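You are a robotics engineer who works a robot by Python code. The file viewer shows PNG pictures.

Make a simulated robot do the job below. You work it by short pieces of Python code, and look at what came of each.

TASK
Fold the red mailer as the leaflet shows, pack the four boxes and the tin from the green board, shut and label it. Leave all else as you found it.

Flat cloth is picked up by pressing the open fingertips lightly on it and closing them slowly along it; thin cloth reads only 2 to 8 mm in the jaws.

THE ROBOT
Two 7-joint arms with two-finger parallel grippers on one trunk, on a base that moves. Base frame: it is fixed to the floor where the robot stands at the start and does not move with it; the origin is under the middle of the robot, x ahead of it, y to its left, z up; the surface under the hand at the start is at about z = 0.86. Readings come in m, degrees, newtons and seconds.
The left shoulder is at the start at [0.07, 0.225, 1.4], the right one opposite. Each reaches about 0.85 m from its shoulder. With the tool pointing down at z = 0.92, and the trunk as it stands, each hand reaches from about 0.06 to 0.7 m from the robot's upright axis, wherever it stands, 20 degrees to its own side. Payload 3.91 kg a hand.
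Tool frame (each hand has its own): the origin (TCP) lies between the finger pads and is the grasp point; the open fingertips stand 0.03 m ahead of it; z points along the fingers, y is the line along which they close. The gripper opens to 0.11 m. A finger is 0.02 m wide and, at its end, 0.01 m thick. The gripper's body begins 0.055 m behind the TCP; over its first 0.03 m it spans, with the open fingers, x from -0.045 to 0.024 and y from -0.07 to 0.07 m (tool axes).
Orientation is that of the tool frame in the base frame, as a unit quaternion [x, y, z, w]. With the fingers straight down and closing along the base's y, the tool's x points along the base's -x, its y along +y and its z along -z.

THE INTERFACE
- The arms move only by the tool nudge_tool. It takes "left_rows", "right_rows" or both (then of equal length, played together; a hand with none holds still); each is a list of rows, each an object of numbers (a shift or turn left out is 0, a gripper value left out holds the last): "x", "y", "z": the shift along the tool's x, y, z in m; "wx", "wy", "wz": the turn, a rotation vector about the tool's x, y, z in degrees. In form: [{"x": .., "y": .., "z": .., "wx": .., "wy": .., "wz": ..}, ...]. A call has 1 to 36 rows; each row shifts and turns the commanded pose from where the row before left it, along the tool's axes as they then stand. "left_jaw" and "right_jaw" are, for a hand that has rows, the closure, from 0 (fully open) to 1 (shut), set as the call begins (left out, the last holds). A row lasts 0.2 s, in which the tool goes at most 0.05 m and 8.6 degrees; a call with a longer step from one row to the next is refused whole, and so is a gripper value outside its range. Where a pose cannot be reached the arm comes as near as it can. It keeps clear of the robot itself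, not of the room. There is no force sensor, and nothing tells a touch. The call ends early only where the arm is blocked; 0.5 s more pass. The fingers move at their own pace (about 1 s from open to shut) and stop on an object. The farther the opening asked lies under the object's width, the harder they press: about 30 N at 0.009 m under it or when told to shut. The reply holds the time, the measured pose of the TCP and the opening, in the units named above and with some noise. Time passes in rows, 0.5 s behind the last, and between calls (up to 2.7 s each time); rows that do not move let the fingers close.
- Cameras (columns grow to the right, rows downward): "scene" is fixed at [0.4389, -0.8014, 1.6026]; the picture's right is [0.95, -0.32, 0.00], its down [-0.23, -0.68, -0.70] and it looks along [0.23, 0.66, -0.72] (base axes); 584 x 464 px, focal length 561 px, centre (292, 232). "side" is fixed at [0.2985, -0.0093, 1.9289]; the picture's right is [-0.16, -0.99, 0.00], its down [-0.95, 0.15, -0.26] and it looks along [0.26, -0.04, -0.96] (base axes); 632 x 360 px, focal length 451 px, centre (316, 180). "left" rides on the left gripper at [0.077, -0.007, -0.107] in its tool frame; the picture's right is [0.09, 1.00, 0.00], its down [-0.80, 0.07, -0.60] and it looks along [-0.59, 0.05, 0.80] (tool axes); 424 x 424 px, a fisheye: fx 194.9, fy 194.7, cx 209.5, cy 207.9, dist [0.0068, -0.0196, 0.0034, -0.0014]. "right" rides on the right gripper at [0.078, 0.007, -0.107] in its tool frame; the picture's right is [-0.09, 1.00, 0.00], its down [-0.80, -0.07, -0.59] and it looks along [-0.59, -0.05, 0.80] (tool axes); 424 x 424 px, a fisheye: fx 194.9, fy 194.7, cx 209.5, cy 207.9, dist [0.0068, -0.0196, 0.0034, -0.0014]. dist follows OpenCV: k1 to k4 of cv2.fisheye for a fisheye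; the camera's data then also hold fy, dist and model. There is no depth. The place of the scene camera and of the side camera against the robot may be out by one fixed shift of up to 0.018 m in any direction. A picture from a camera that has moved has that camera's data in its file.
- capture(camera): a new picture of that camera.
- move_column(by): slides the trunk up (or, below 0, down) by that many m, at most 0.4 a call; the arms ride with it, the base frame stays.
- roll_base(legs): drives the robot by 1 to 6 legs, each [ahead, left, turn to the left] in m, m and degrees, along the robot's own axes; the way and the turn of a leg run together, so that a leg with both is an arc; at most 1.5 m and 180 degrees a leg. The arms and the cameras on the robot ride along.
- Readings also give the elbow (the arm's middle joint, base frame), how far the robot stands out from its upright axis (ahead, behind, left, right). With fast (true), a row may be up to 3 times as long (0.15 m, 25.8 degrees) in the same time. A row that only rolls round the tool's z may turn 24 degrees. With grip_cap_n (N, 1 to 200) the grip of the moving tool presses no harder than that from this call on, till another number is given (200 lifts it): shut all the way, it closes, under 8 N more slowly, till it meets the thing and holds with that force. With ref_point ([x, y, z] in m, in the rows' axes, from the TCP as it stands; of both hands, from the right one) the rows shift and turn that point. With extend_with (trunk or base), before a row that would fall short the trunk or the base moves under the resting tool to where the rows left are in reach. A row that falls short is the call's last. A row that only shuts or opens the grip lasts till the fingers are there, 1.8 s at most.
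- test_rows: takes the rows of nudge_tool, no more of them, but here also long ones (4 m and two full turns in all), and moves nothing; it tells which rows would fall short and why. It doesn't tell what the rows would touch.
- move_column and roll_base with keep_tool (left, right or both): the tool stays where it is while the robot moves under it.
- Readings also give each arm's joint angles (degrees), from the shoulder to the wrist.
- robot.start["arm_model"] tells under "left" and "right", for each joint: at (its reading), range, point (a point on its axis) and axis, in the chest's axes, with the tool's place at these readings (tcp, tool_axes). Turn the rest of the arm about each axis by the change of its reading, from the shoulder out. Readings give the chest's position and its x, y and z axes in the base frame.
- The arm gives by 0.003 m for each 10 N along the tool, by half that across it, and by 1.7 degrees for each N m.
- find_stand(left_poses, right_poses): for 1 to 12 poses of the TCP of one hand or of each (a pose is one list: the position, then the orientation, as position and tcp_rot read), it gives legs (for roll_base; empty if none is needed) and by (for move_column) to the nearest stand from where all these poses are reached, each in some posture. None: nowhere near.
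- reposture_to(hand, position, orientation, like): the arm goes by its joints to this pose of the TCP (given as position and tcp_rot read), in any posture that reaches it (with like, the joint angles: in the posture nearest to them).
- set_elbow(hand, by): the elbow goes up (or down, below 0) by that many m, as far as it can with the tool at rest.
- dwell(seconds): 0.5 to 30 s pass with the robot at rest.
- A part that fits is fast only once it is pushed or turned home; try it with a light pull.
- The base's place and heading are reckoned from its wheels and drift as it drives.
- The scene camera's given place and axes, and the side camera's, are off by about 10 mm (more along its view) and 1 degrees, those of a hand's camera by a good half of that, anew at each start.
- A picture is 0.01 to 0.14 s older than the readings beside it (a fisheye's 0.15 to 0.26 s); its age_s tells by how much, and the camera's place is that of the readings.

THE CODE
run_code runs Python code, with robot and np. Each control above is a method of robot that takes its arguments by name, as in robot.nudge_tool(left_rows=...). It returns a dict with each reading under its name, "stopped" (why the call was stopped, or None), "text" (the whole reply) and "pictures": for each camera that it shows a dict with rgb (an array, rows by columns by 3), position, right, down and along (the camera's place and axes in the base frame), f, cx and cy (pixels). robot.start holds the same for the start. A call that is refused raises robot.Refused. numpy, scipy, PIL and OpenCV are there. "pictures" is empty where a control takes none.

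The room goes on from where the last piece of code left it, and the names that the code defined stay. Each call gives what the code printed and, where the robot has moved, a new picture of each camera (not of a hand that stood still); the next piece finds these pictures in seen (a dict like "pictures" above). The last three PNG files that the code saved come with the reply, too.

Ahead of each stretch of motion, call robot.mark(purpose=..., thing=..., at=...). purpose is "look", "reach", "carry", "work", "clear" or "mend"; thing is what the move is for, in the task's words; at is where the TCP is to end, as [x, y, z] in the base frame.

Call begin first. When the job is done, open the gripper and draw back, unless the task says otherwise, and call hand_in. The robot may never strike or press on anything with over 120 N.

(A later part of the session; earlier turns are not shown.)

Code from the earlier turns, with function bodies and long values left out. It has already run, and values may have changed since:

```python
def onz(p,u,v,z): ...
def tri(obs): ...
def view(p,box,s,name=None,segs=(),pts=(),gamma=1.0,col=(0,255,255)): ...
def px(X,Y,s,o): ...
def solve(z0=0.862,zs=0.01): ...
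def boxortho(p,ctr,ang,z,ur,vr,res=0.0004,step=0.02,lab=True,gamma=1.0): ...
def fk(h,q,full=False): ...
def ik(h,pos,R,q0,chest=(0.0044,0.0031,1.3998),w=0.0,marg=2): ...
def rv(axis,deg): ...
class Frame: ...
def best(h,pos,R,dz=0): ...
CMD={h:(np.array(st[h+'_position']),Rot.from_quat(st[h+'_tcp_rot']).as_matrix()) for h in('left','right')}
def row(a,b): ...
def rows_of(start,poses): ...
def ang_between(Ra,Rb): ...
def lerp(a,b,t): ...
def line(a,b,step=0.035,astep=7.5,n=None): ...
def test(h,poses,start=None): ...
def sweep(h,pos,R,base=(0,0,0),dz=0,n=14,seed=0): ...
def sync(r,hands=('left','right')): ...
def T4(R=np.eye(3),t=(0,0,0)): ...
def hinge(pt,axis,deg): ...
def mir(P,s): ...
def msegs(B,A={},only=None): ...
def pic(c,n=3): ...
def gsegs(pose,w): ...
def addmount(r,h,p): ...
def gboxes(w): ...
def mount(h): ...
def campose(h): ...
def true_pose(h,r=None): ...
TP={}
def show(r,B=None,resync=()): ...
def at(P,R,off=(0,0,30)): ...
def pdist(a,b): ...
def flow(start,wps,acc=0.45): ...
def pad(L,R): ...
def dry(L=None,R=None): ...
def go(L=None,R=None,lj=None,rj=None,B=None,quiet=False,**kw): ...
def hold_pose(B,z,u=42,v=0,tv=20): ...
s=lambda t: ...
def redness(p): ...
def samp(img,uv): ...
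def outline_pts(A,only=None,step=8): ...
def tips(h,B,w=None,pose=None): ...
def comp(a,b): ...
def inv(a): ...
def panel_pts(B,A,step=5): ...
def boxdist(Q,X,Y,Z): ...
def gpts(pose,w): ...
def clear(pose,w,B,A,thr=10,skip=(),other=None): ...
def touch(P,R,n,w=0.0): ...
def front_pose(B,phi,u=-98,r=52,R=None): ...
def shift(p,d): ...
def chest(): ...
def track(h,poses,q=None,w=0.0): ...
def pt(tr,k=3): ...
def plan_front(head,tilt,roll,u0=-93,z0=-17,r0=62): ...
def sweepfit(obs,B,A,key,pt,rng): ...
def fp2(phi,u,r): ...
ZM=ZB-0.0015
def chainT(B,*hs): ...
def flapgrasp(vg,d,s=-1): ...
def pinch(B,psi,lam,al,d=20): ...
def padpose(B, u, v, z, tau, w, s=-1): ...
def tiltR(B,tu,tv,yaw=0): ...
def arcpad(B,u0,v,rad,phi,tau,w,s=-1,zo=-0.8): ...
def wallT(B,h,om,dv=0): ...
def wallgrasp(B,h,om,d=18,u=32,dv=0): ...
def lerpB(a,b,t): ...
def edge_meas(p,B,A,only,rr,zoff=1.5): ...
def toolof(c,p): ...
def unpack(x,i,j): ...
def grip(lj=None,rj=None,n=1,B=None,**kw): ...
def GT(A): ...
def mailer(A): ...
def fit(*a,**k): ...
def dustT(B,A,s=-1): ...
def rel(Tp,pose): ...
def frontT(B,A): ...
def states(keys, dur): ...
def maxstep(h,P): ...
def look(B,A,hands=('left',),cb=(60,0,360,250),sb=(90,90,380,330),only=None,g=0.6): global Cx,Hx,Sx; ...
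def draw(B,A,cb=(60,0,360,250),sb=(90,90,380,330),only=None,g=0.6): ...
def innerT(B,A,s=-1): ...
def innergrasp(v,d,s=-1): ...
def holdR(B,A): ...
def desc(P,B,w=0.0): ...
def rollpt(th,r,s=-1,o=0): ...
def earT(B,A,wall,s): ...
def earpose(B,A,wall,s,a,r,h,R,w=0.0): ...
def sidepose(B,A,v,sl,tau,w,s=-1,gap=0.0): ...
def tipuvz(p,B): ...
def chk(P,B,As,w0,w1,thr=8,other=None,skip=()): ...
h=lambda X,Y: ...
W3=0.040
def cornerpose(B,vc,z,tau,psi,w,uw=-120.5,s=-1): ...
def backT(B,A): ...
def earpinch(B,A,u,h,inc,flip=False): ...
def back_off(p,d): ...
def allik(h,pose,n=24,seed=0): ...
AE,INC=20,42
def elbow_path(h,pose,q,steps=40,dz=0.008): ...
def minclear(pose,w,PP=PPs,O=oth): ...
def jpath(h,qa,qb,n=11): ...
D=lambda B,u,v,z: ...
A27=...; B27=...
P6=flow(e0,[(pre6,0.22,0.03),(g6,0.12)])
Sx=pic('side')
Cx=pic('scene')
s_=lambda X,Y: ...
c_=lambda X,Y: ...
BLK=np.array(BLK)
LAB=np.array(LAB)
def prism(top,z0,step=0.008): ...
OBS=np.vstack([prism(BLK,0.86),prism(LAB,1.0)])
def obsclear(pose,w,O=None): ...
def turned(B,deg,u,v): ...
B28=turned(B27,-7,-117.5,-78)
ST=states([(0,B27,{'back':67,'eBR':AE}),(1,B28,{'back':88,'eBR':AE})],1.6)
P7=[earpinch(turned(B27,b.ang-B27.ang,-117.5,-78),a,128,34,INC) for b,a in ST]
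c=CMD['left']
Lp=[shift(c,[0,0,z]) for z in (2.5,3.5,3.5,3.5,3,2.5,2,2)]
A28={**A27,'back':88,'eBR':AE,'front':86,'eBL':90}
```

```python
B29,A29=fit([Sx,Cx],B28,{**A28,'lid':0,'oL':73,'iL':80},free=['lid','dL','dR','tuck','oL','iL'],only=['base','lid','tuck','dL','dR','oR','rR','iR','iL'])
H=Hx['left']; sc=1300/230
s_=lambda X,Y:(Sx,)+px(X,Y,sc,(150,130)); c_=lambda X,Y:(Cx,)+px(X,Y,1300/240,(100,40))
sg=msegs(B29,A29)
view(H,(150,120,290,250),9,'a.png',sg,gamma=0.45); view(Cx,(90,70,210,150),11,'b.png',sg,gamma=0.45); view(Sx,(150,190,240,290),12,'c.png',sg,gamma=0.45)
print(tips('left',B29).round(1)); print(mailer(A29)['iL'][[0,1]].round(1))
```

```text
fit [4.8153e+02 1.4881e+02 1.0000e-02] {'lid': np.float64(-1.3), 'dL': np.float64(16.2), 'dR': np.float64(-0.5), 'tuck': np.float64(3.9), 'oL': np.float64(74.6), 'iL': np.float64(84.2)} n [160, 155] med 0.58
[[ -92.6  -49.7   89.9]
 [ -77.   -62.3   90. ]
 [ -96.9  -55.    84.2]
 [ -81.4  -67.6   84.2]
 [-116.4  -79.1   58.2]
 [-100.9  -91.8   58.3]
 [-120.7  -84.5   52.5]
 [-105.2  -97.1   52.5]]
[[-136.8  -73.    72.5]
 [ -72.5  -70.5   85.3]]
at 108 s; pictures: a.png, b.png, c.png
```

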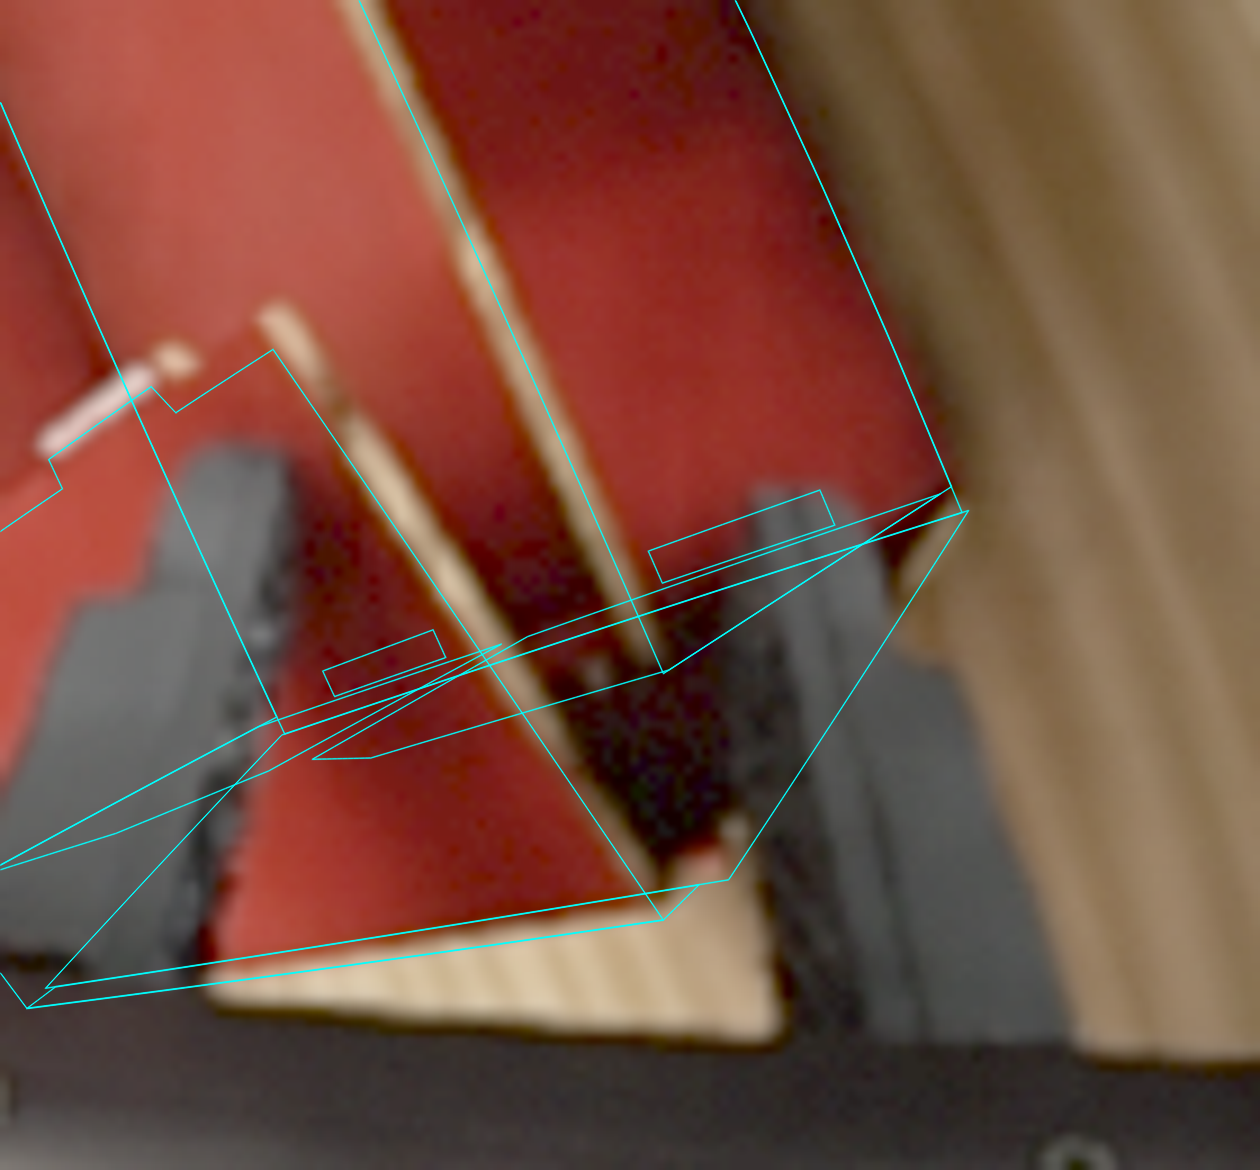

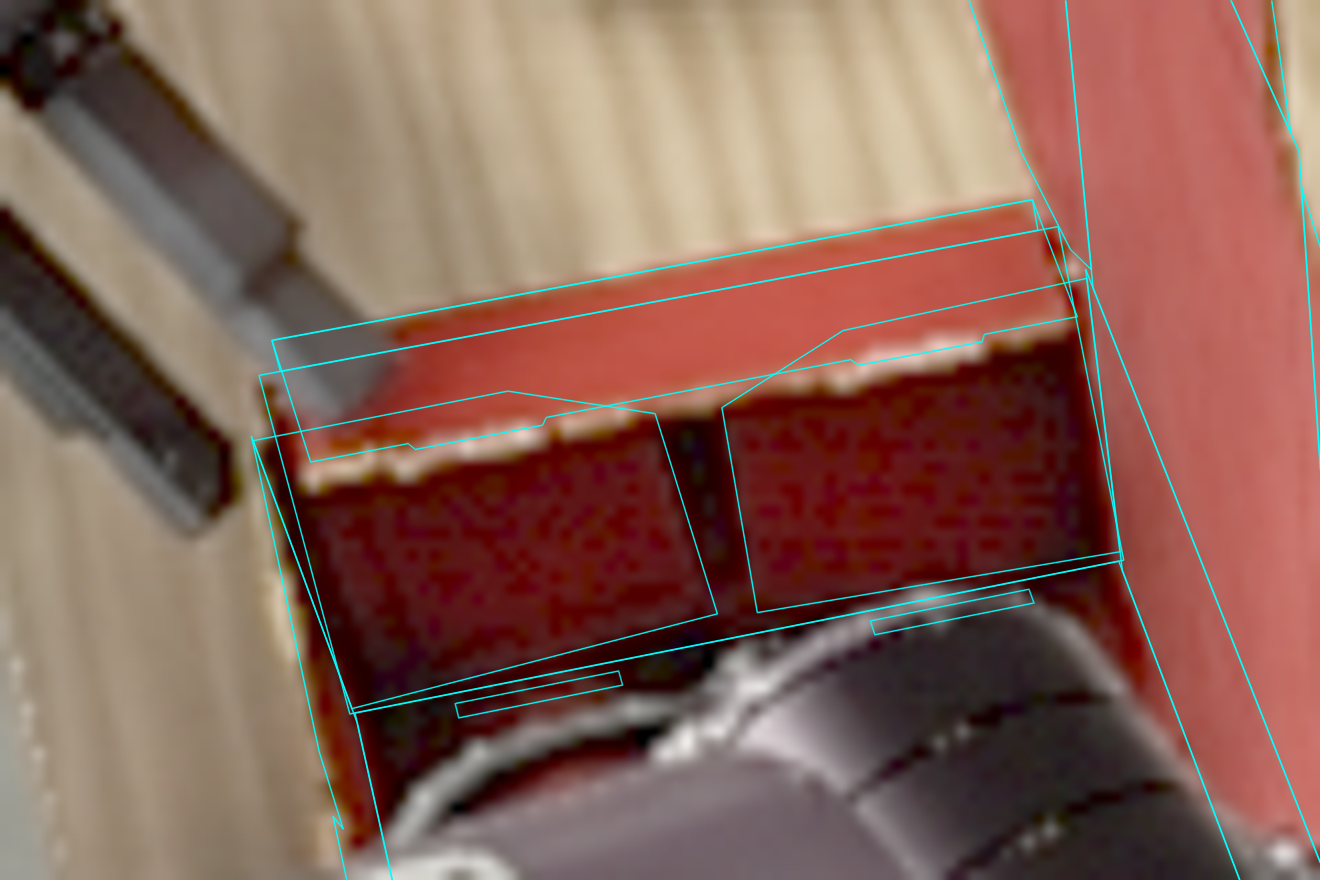

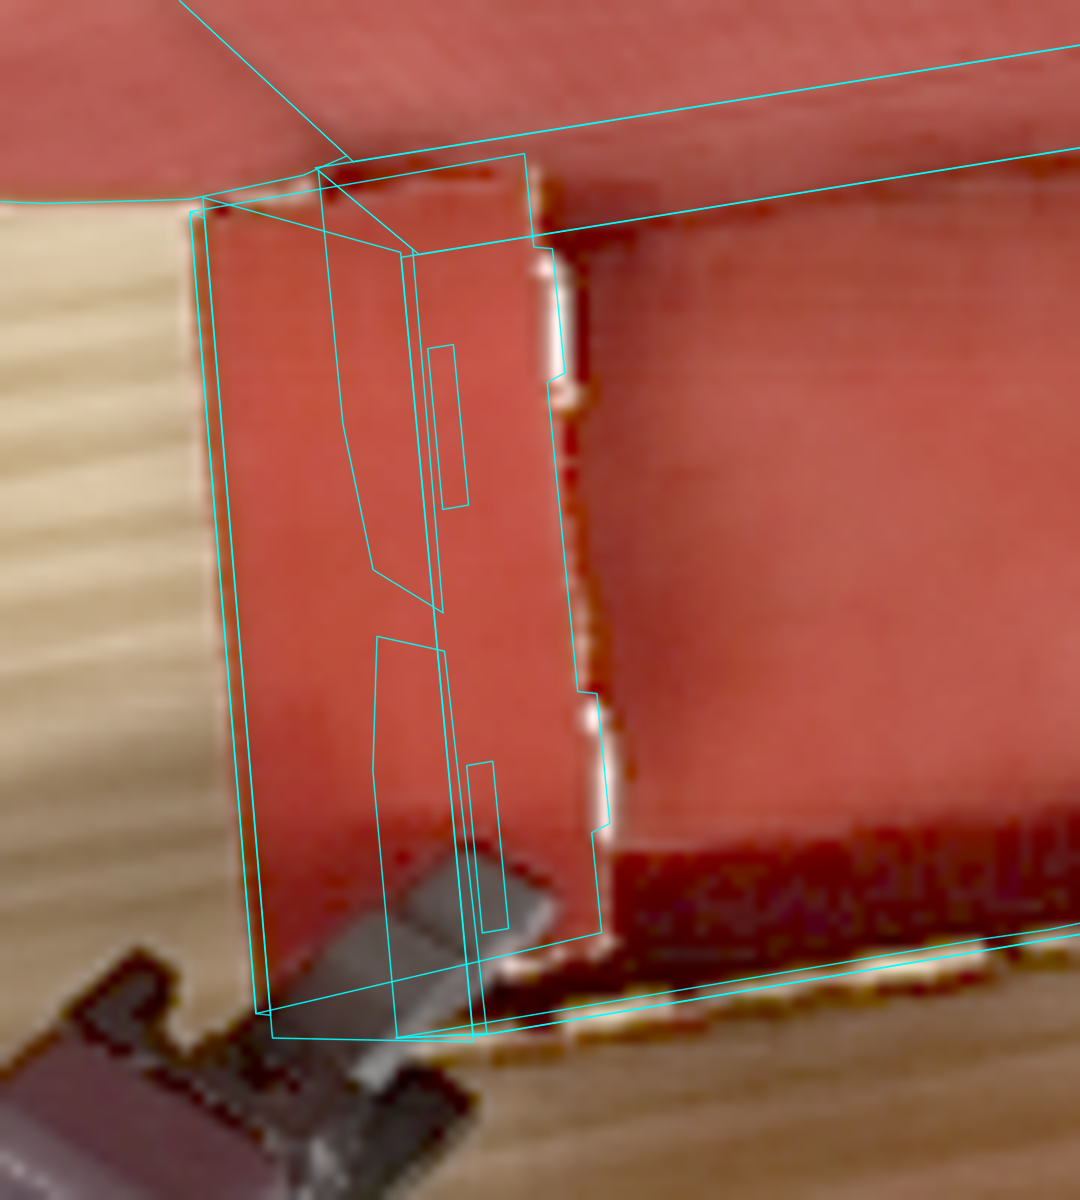

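```python
B30=Frame(*B29.p(2,-1,0)[:2],0.4,ZM)
c=CMD['left']; I0=c[0]+c[1]@np.array([-10,-W3*500,30])/1000
ya=-c[1][:,1]@B30.M; psi0=np.degrees(np.arctan2(ya[1],ya[0])); print(np.round(B30.inv(I0),1),psi0,np.degrees(np.arcsin(ya[2])), np.round(B30.inv(TP['left'][0]+TP['left'][1]@np.array([-10,-W3*500,30])/1000),1))
def ipose(du,dv,dz,tau,psi,w): return at(I0+B30.M@np.array([du,dv,dz])/1000,rv([0,0,1],psi)@B30.R(0,tau),(-10,-w*500,30))
PA=flow(c,[(ipose(0,0,-16.5,40,psi0,W3),0.04)])
W4=0.052; W5=0.034
PB=[ipose(0,0,-16.5,t,p,w) for t,p,w in [(37,psi0,0.043),(33,psi0,0.049),(30,psi0-2,W4),(30,psi0-8,W4),(30,psi0-16,W4),(29,psi0-24,W4),(28,psi0-32,W4),(26,psi0-39,W4),(24,psi0-45,W4),(22,1.5,W4)]]
PC=[ipose(du,0,dz,t,p,w) for du,dz,t,p,w in [(0,-16.5,21,0,0.049),(0,-16.5,19,0,0.040),(1,-16.5,18,0,W5),(4,-19,17,0,W5),(7,-23,16,0,W5),(9,-28,15,0,W5),(10.5,-33,14,0,W5),(11.5,-37,13,0,W5)]]
A30={**A29,'oL':74.6,'iL':106,'front':86,'back':88,'eBL':90,'eFL':90}
off=TP['left'][0]-c[0]
for p,w in [(PA[-1],W3)]+[(p,W4) for p in PB[2:]]+[(p,W5) for p in PC[2:]]:
    q=(p[0]+off,p[1]); print(tips('left',B30,w,q)[[2,3,4,5]].round(0).tolist(),clear(q,w,B30,A30,5))
pt(track('left',PA+PB+PC),3); print(dry(L=PA+PB+PC))
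```

```text
[-101.4  -52.3   82.7] 50.44951019462856 40.00000000000001 [-99.4 -53.5  84. ]
[[-99.0, -53.0, 68.0], [-84.0, -66.0, 68.0], [-119.0, -77.0, 42.0], [-103.0, -90.0, 42.0]] {'tip/front': 1.6, 'tip/eFL': 2.5, 'tip/iL': 2.9}
[[-99.0, -53.0, 68.0], [-84.0, -67.0, 68.0], [-129.0, -87.0, 42.0], [-114.0, -100.0, 42.0]] {'tip/iL': 2.8}
[[-99.0, -53.0, 68.0], [-86.0, -68.0, 68.0], [-133.0, -84.0, 42.0], [-119.0, -99.0, 42.0]] {'tip/iL': 2.7}
[[-99.0, -53.0, 68.0], [-88.0, -70.0, 68.0], [-136.0, -79.0, 42.0], [-125.0, -95.0, 42.0]] {'tip/iL': 2.6}
[[-99.0, -53.0, 68.0], [-90.0, -71.0, 68.0], [-140.0, -74.0, 42.0], [-131.0, -92.0, 42.0]] {'tip/iL': 2.4}
[[-99.0, -53.0, 68.0], [-93.0, -72.0, 68.0], [-143.0, -68.0, 43.0], [-137.0, -87.0, 43.0]] {'tip/iL': 2.3}
[[-99.0, -53.0, 68.0], [-95.0, -73.0, 68.0], [-145.0, -63.0, 45.0], [-141.0, -82.0, 45.0]] {'tip/iL': 2.2}
[[-99.0, -53.0, 68.0], [-97.0, -73.0, 68.0], [-147.0, -58.0, 46.0], [-145.0, -78.0, 46.0]] {'tip/iL': 2.1}
[[-99.0, -53.0, 68.0], [-99.0, -73.0, 68.0], [-148.0, -55.0, 48.0], [-147.0, -75.0, 48.0]] {'tip/iL': 2.1}
[[-98.0, -53.0, 68.0], [-98.0, -73.0, 68.0], [-131.0, -53.0, 57.0], [-131.0, -73.0, 57.0]] {'tip/oL': -2.8, 'tip/rL': -2.5, 'tip/iL': -1.1}
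[[-95.0, -53.0, 65.0], [-95.0, -73.0, 65.0], [-128.0, -53.0, 55.0], [-128.0, -73.0, 55.0]] {'tip/oL': -4.2, 'tip/rL': -4.3, 'fing/rL': 2.8, 'tip/iL': -2.8, 'fing/iL': 2.8}
[[-92.0, -53.0, 61.0], [-92.0, -73.0, 61.0], [-125.0, -53.0, 52.0], [-125.0, -73.0, 52.0]] {'tip/oL': -2.2, 'tip/rL': -2.3, 'fing/rL': -1.2, 'tip/iL': -1.7, 'fing/iL': -1.2}
[[-90.0, -53.0, 56.0], [-90.0, -73.0, 56.0], [-123.0, -53.0, 47.0], [-123.0, -73.0, 47.0]] {'tip/oL': -1.4, 'fing/oL': 0.6, 'tip/rL': -0.6, 'fing/rL': -5.8, 'tip/iL': -3.1, 'fing/iL': -5.8}
[[-89.0, -53.0, 51.0], [-89.0, -73.0, 51.0], [-122.0, -53.0, 43.0], [-122.0, -73.0, 43.0]] {'tip/oL': -1.3, 'fing/oL': -3.9, 'tip/rL': 3.9, 'fing/rL': -6.6, 'fing/iL': -6.6, 'tip/iL': -2.8}
[[-88.0, -53.0, 47.0], [-88.0, -73.0, 47.0], [-121.0, -53.0, 39.0], [-121.0, -73.0, 39.0]] {'tip/oL': -1.3, 'fing/oL': -5.1, 'fing/rL': -6.0, 'fing/iL': -6.0, 'tip/iL': -2.5}
   [39, 70, -85, 133, -14, -38, 159] 0.0 0.0
   [40, 68, -84, 131, -19, -39, 163] 0.0 0.0
   [28, 63, -60, 129, -45, -35, 166] 0.0 0.0
   [35, 62, -60, 121, -57, -17, 148] 0.0 0.0
   [44, 55, -62, 114, -71, -13, 138] 0.0 0.0
   [48, 50, -64, 113, -77, -16, 142] 0.0 0.0
   [49, 46, -66, 111, -79, -20, 144] 0.0 0.0
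   [49, 44, -68, 110, -80, -22, 145] 0.0 0.0
every row is in reach
at 108 s; pictures: scene, side
```

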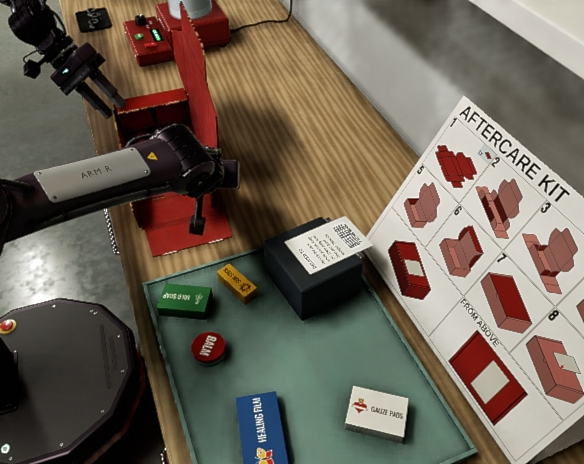

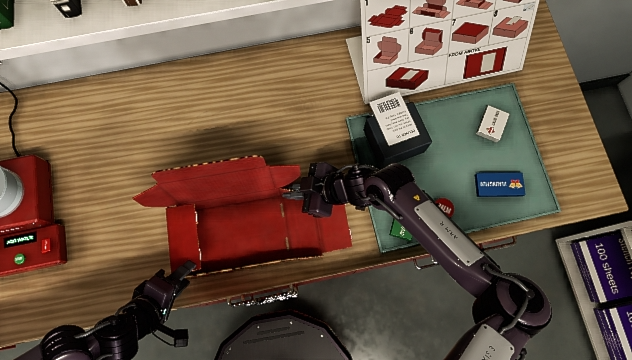

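```python
robot.mark(purpose='work',thing='left inner wall of the red mailer (roll it in)',at=[float(x) for x in PC[-1][0]])
r=go(L=PA,B=B30)
def look3(B,A,hb=(150,120,290,250),cb=(90,70,210,150),sb=(150,190,240,290),h='left',g=0.45,only=None):
    global Sx,Cx,Hx
    Sx=pic('side');Cx=pic('scene');Hx={h:pic(h)}; sg=msegs(B,A,only) if A else []
    view(Hx[h],hb,1200/(hb[2]-hb[0]),'a.png',sg,gamma=g); view(Cx,cb,1250/(cb[2]-cb[0]),'b.png',sg,gamma=g); view(Sx,sb,1000/(sb[2]-sb[0]),'c.png',sg,gamma=g)
look3(B30,A30); print(tips('left',B30).round(1))
```

```text
left pos [0.394  0.2601 0.9387] ('box', [-113.9, -85.7, 77.7]) err [ 1.8 -0.3  1.3] rot [-0. -0. -0.] w 0.0399 q [37.7, 68.9, -85.6, 132.0, -10.9, -38.5, 157.1]
right pos [ 0.5477 -0.0015  0.9151] ('box', [148.8, 66.1, 54.1]) err [ 0.9 -0.2 -0.4] rot [ 0.  -0.   0.2] w 0.0021 q [41.9, 52.9, -63.0, 87.7, -44.3, 11.3, 39.8]
t 108.9 chest [0.0354, 0.151, 1.3209] base [0.0292, 0.1534, -0.1]
[[ -95.2  -47.4   73.3]
 [ -79.8  -60.1   73.3]
 [ -99.6  -52.7   67.5]
 [ -84.2  -65.4   67.5]
 [-119.   -76.3   41.9]
 [-103.6  -89.    41.9]
 [-123.4  -81.6   36.1]
 [-108.   -94.3   36.1]]
at 109 s; pictures: scene, left, side, a.png, b.png, c.png
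```

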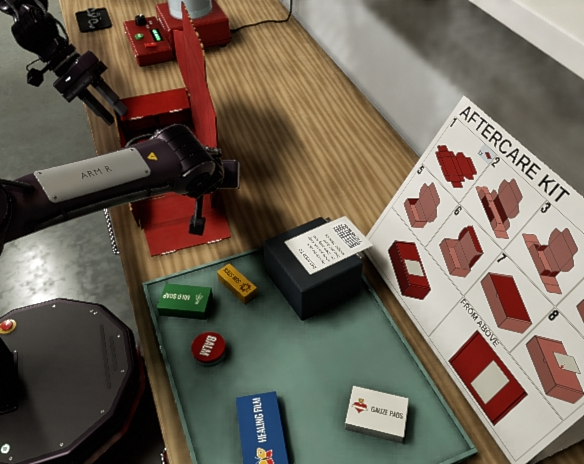

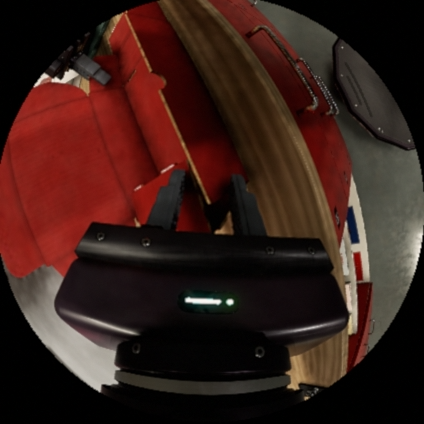

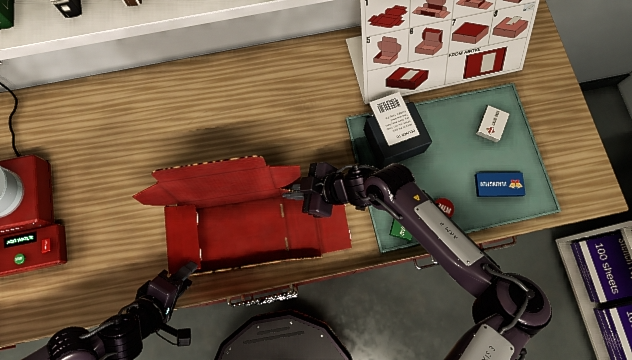

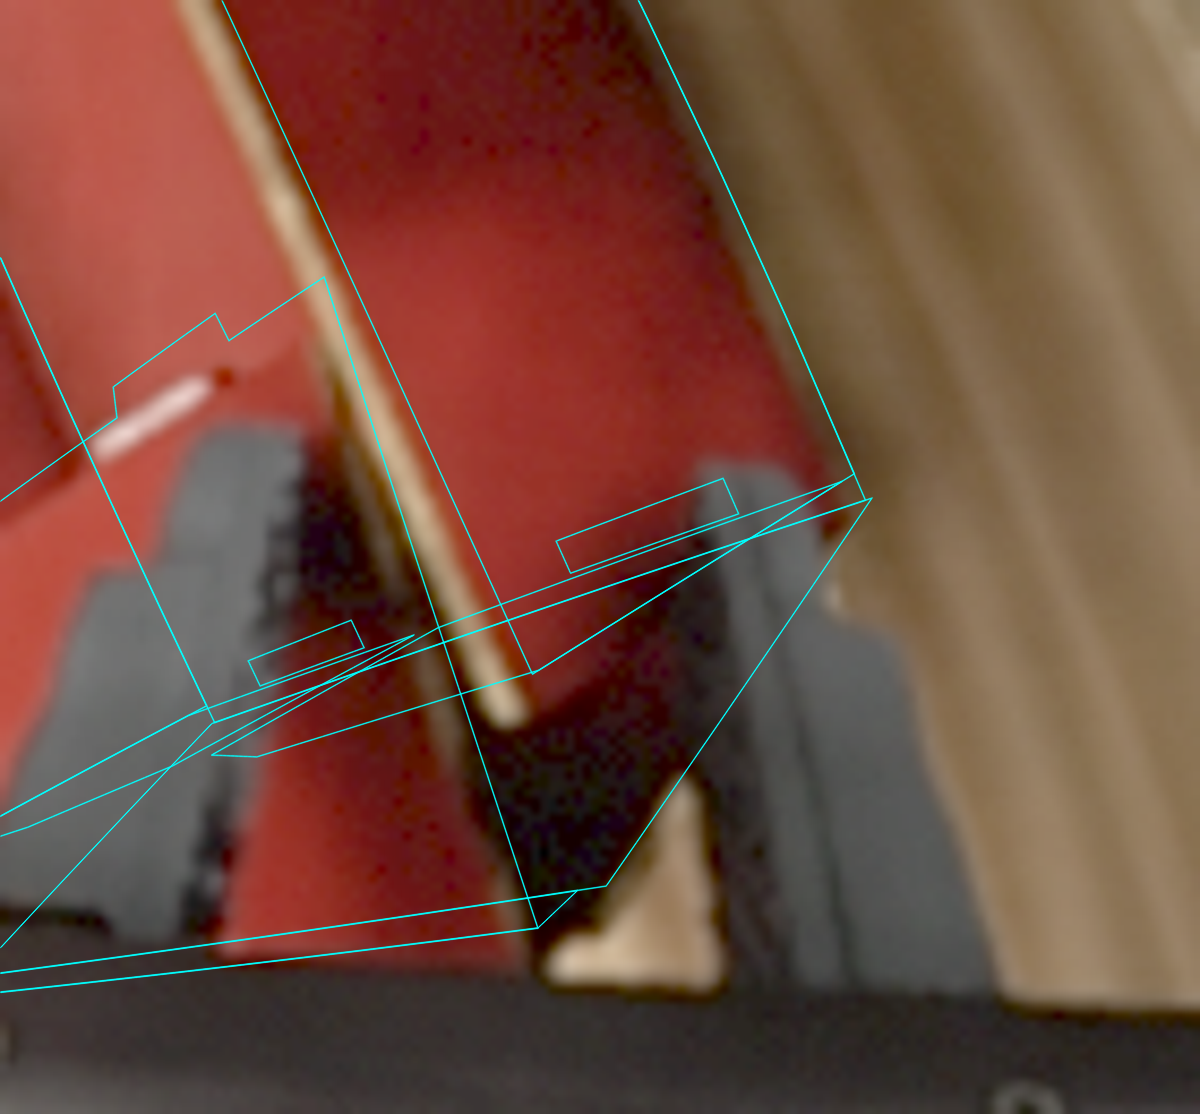

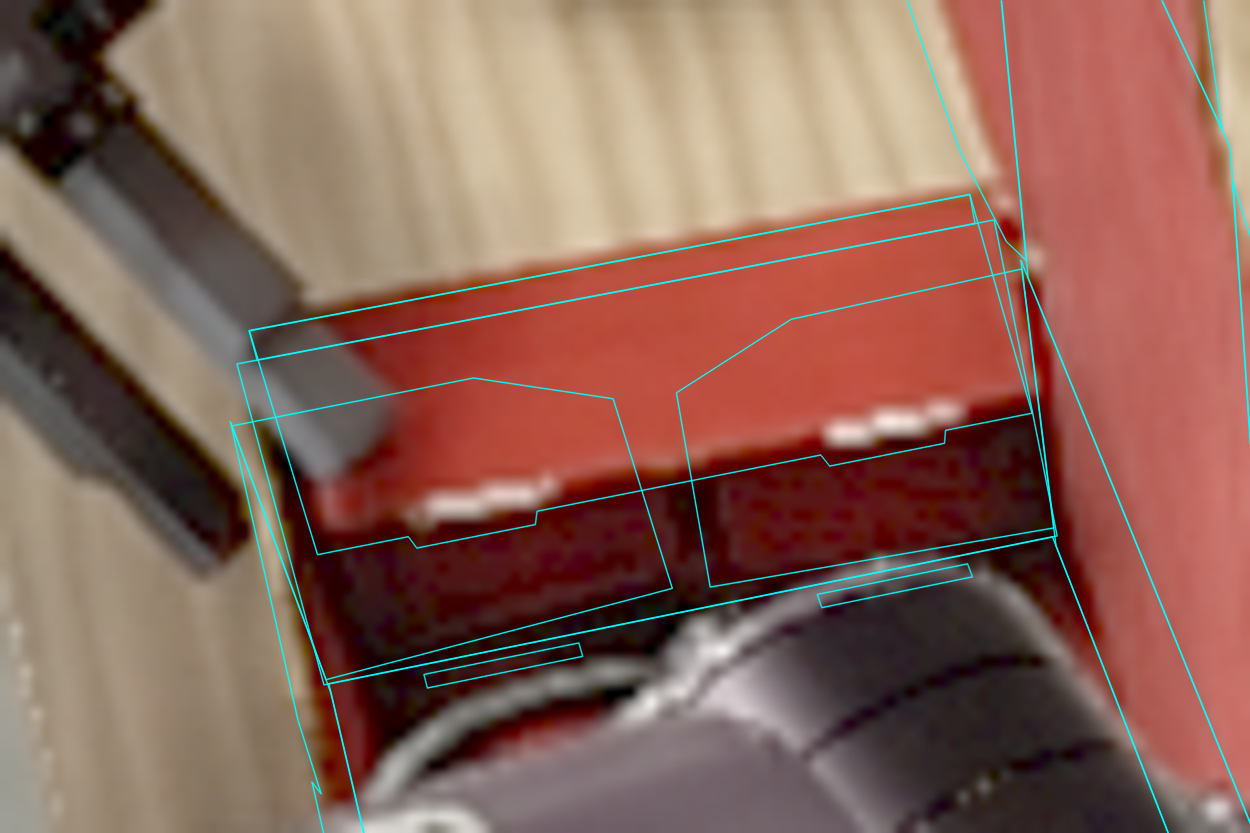

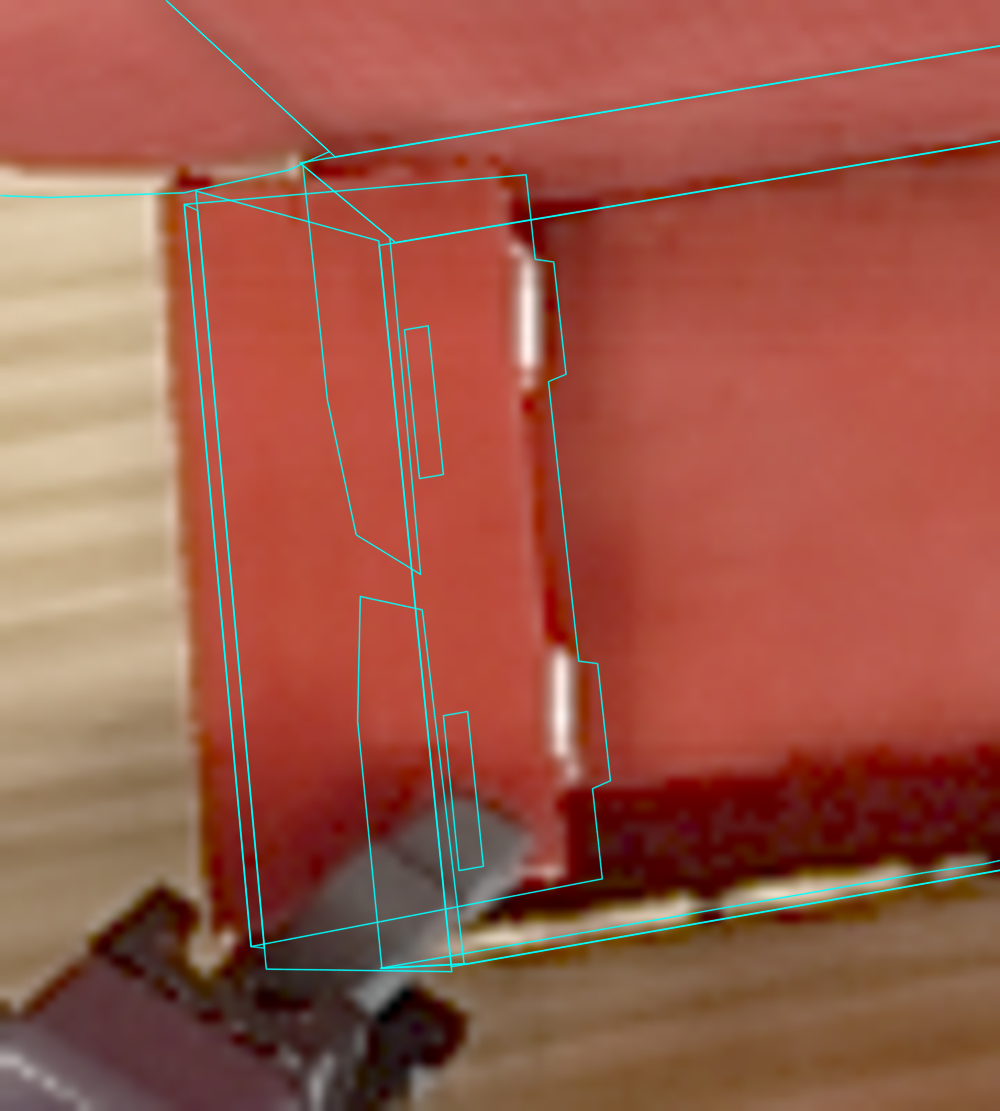

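```python
H=Hx['left']
h=lambda X,Y:(H,)+px(X,Y,1200/140,(150,120)); s_=lambda X,Y:(Sx,)+px(X,Y,1000/90,(150,190)); c_=lambda X,Y:(Cx,)+px(X,Y,1250/120,(90,70))
for n,o in [('free front',[h(303,335),s_(566,878),c_(325,528)]),('free back',[s_(505,172),c_(1035,395)]),('hinge back',[s_(160,190),c_(988,185)]),('hinge front',[h(535,975),s_(215,935)])]:
    X,e=tri(o); print(n,np.round(B30.inv(X),1),e)
print('wall top corner',np.round(B30.inv(onz(*h(510,725),ZM+0.067)),1),'wall top far',np.round(B30.inv(onz(*h(195,0),ZM+0.067)),1))
print('base front edge',[np.round(B30.inv(onz(*h(*q),ZM-0.0015)),1) for q in ((630,0),(760,290),(845,480))])
print('outer top corner',np.round(B30.inv(onz(*h(600,925),ZM+0.064)),1))
view(H,(100,0,330,260),5,'a.png',msegs(B30,A30),gamma=0.45); HR=pic('right'); view(HR,(230,160,370,260),9,'b.png',msegs(B30,A30),gamma=0.35); view(Sx,(140,150,370,290),5.6,'c.png',msegs(B30,A30),gamma=0.5)
```

```text
free front [-77.5 -68.5  63.5] [array([1. , 0.4]), array([ 0.4, -0.6]), array([-0.4, -0.3])]
free back [-76.2  71.8  61.7] [array([-0. , -0.2]), array([-0.2,  0.1])]
hinge back [-141.8   77.4   70.7] [array([-0. , -0.1]), array([-0.1,  0.1])]
hinge front [-142.4  -69.7   72.7] [array([0.3, 0.9]), array([ 0.4, -0.1])]
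wall top corner [-118.5  -75.2   67. ] wall top far [-44.4 -77.6  67. ]
base front edge [array([-50. , -73.9,  -1.5]), array([-89.5, -73.1,  -1.5]), array([-115.1,  -73.4,   -1.5])]
outer top corner [-141.   -71.6   64. ]
at 109 s; pictures: a.png, b.png, c.png
```

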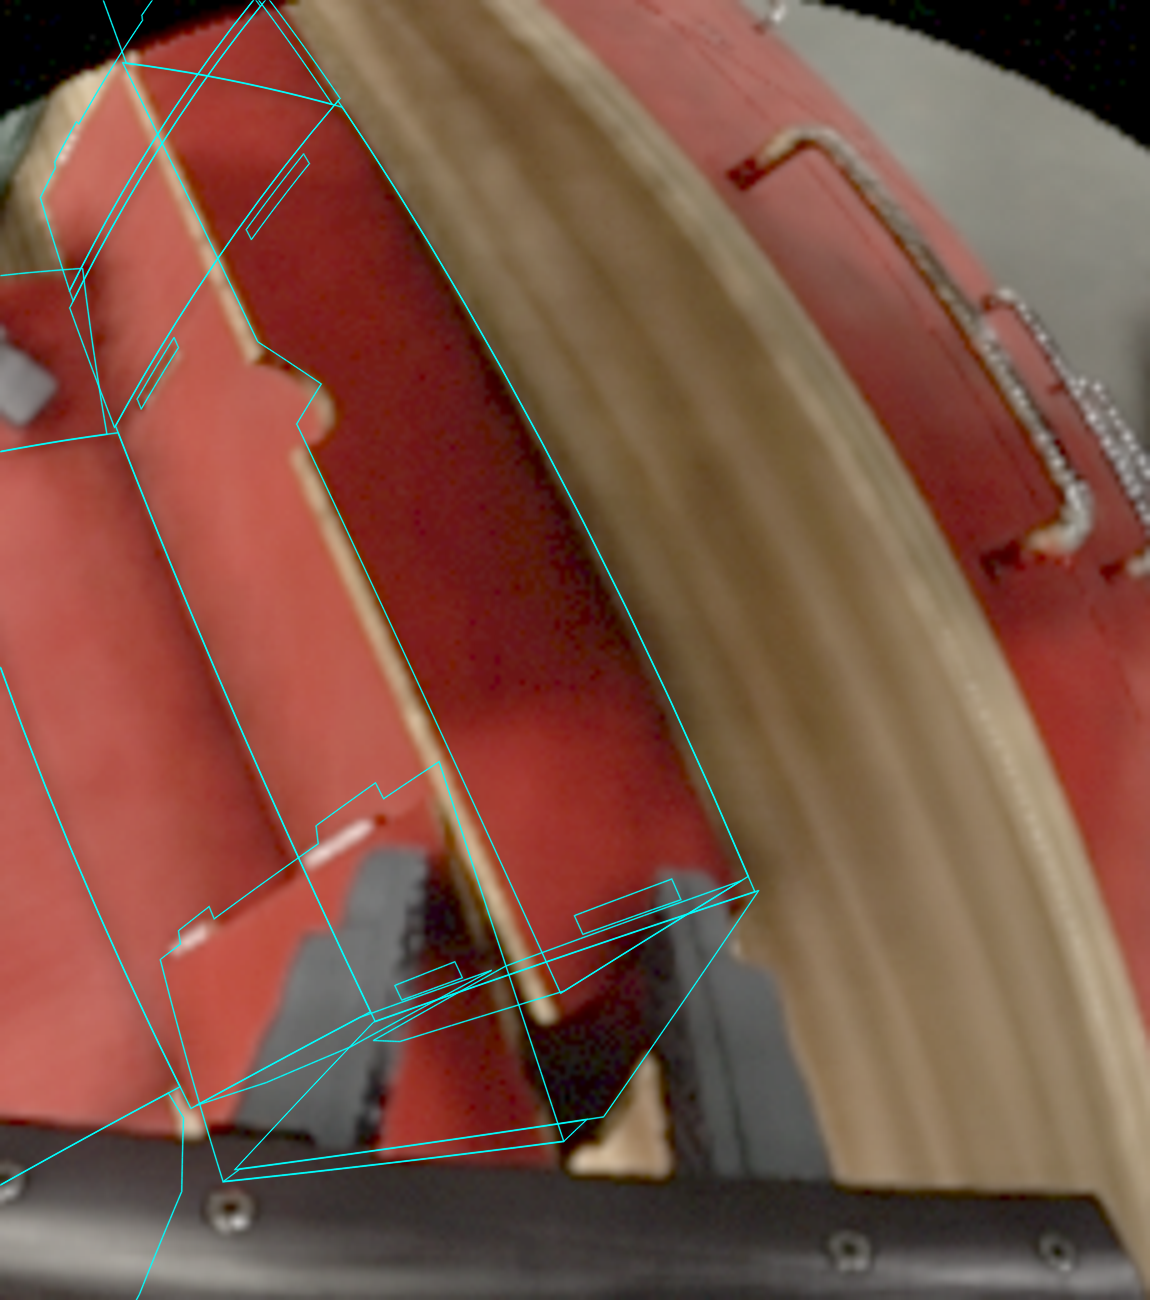

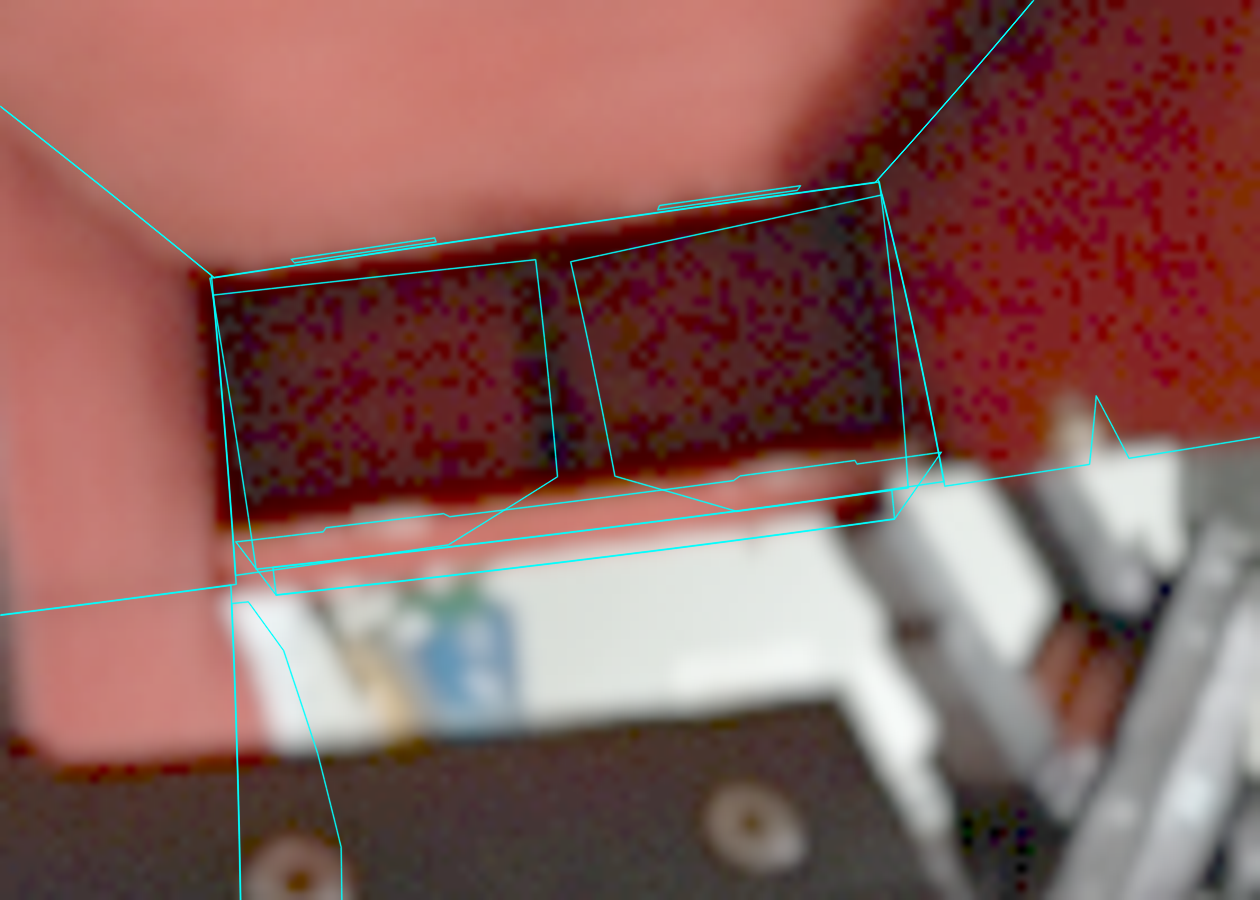

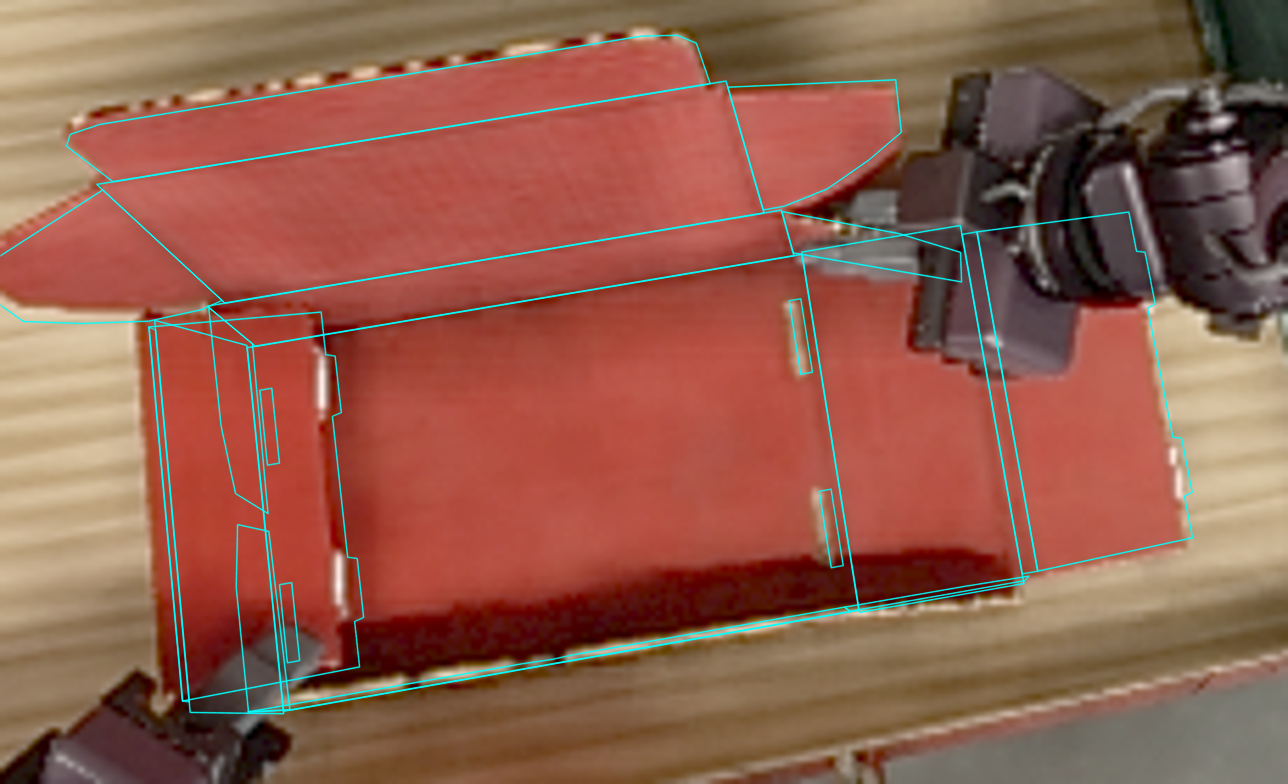

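```python
W4=0.056
r=go(L=[ipose(0,0,-20,40,psi0,W3)],B=B30)
PB=[ipose(0,dv,-20,t,p,w) for dv,t,p,w in [(0,37,psi0,0.043),(0,33,psi0,0.052),(0,30,psi0-2,W4),(0,30,psi0-8,W4),(0,30,psi0-16,W4),(0,29,psi0-24,W4),(1,28,psi0-32,W4),(2.5,26,psi0-39,W4),(4,24,psi0-45,W4),(5,22,1.5,W4)]]
r=go(L=PB,lj=1-W4/0.11,B=B30)
B31=Frame(*B30.p(-2.5,1.5,0)[:2],-0.6,ZM); A31={**A30,'oL':73.5,'iL':104.5,'front':87}
look3(B31,A31,hb=(130,100,300,250)); print(tips('left',B31).round(1))
```

```text
left pos [0.3942 0.2596 0.9367] ('box', [-113.3, -85.6, 75.7]) err [ 2.3 -0.2  2.8] rot [ 0.3 -0.2 -0. ] w 0.0403 q [37.2, 68.9, -85.8, 131.8, -9.6, -38.2, 156.1]
right pos [ 0.5475 -0.0016  0.9152] ('box', [148.9, 65.9, 54.2]) err [ 1.  -0.4 -0.3] rot [ 0.  -0.   0.2] w 0.0021 q [41.9, 52.9, -63.1, 87.7, -44.3, 11.2, 39.8]
t 109.6 chest [0.0351, 0.1507, 1.321] base [0.0292, 0.1534, -0.1]
left pos [0.4226 0.2821 0.9438] ('box', [-135.7, -57.0, 82.8]) err [2.6 1.3 2.8] rot [-0.  -0.5 -0.2] w 0.0569 q [45.8, 55.0, -63.3, 113.9, -70.6, -12.0, 138.4]
right pos [ 0.5476 -0.0018  0.9151] ('box', [149.1, 66.1, 54.1]) err [ 1.2 -0.2 -0.3] rot [-0.   0.   0.2] w 0.0021 q [42.0, 53.2, -62.9, 88.1, -44.5, 11.2, 40.1]
t 112.0 chest [0.0354, 0.1504, 1.3194] base [0.0292, 0.1535, -0.1]
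[[ -86.5  -49.    69.5]
 [ -85.7  -69.    69.5]
 [ -94.8  -49.3   66. ]
 [ -94.   -69.3   66. ]
 [-147.3  -51.4   44.2]
 [-146.5  -71.4   44.2]
 [-155.6  -51.8   40.8]
 [-154.8  -71.7   40.8]]
at 112 s; pictures: scene, left, side, a.png, b.png, c.png
```

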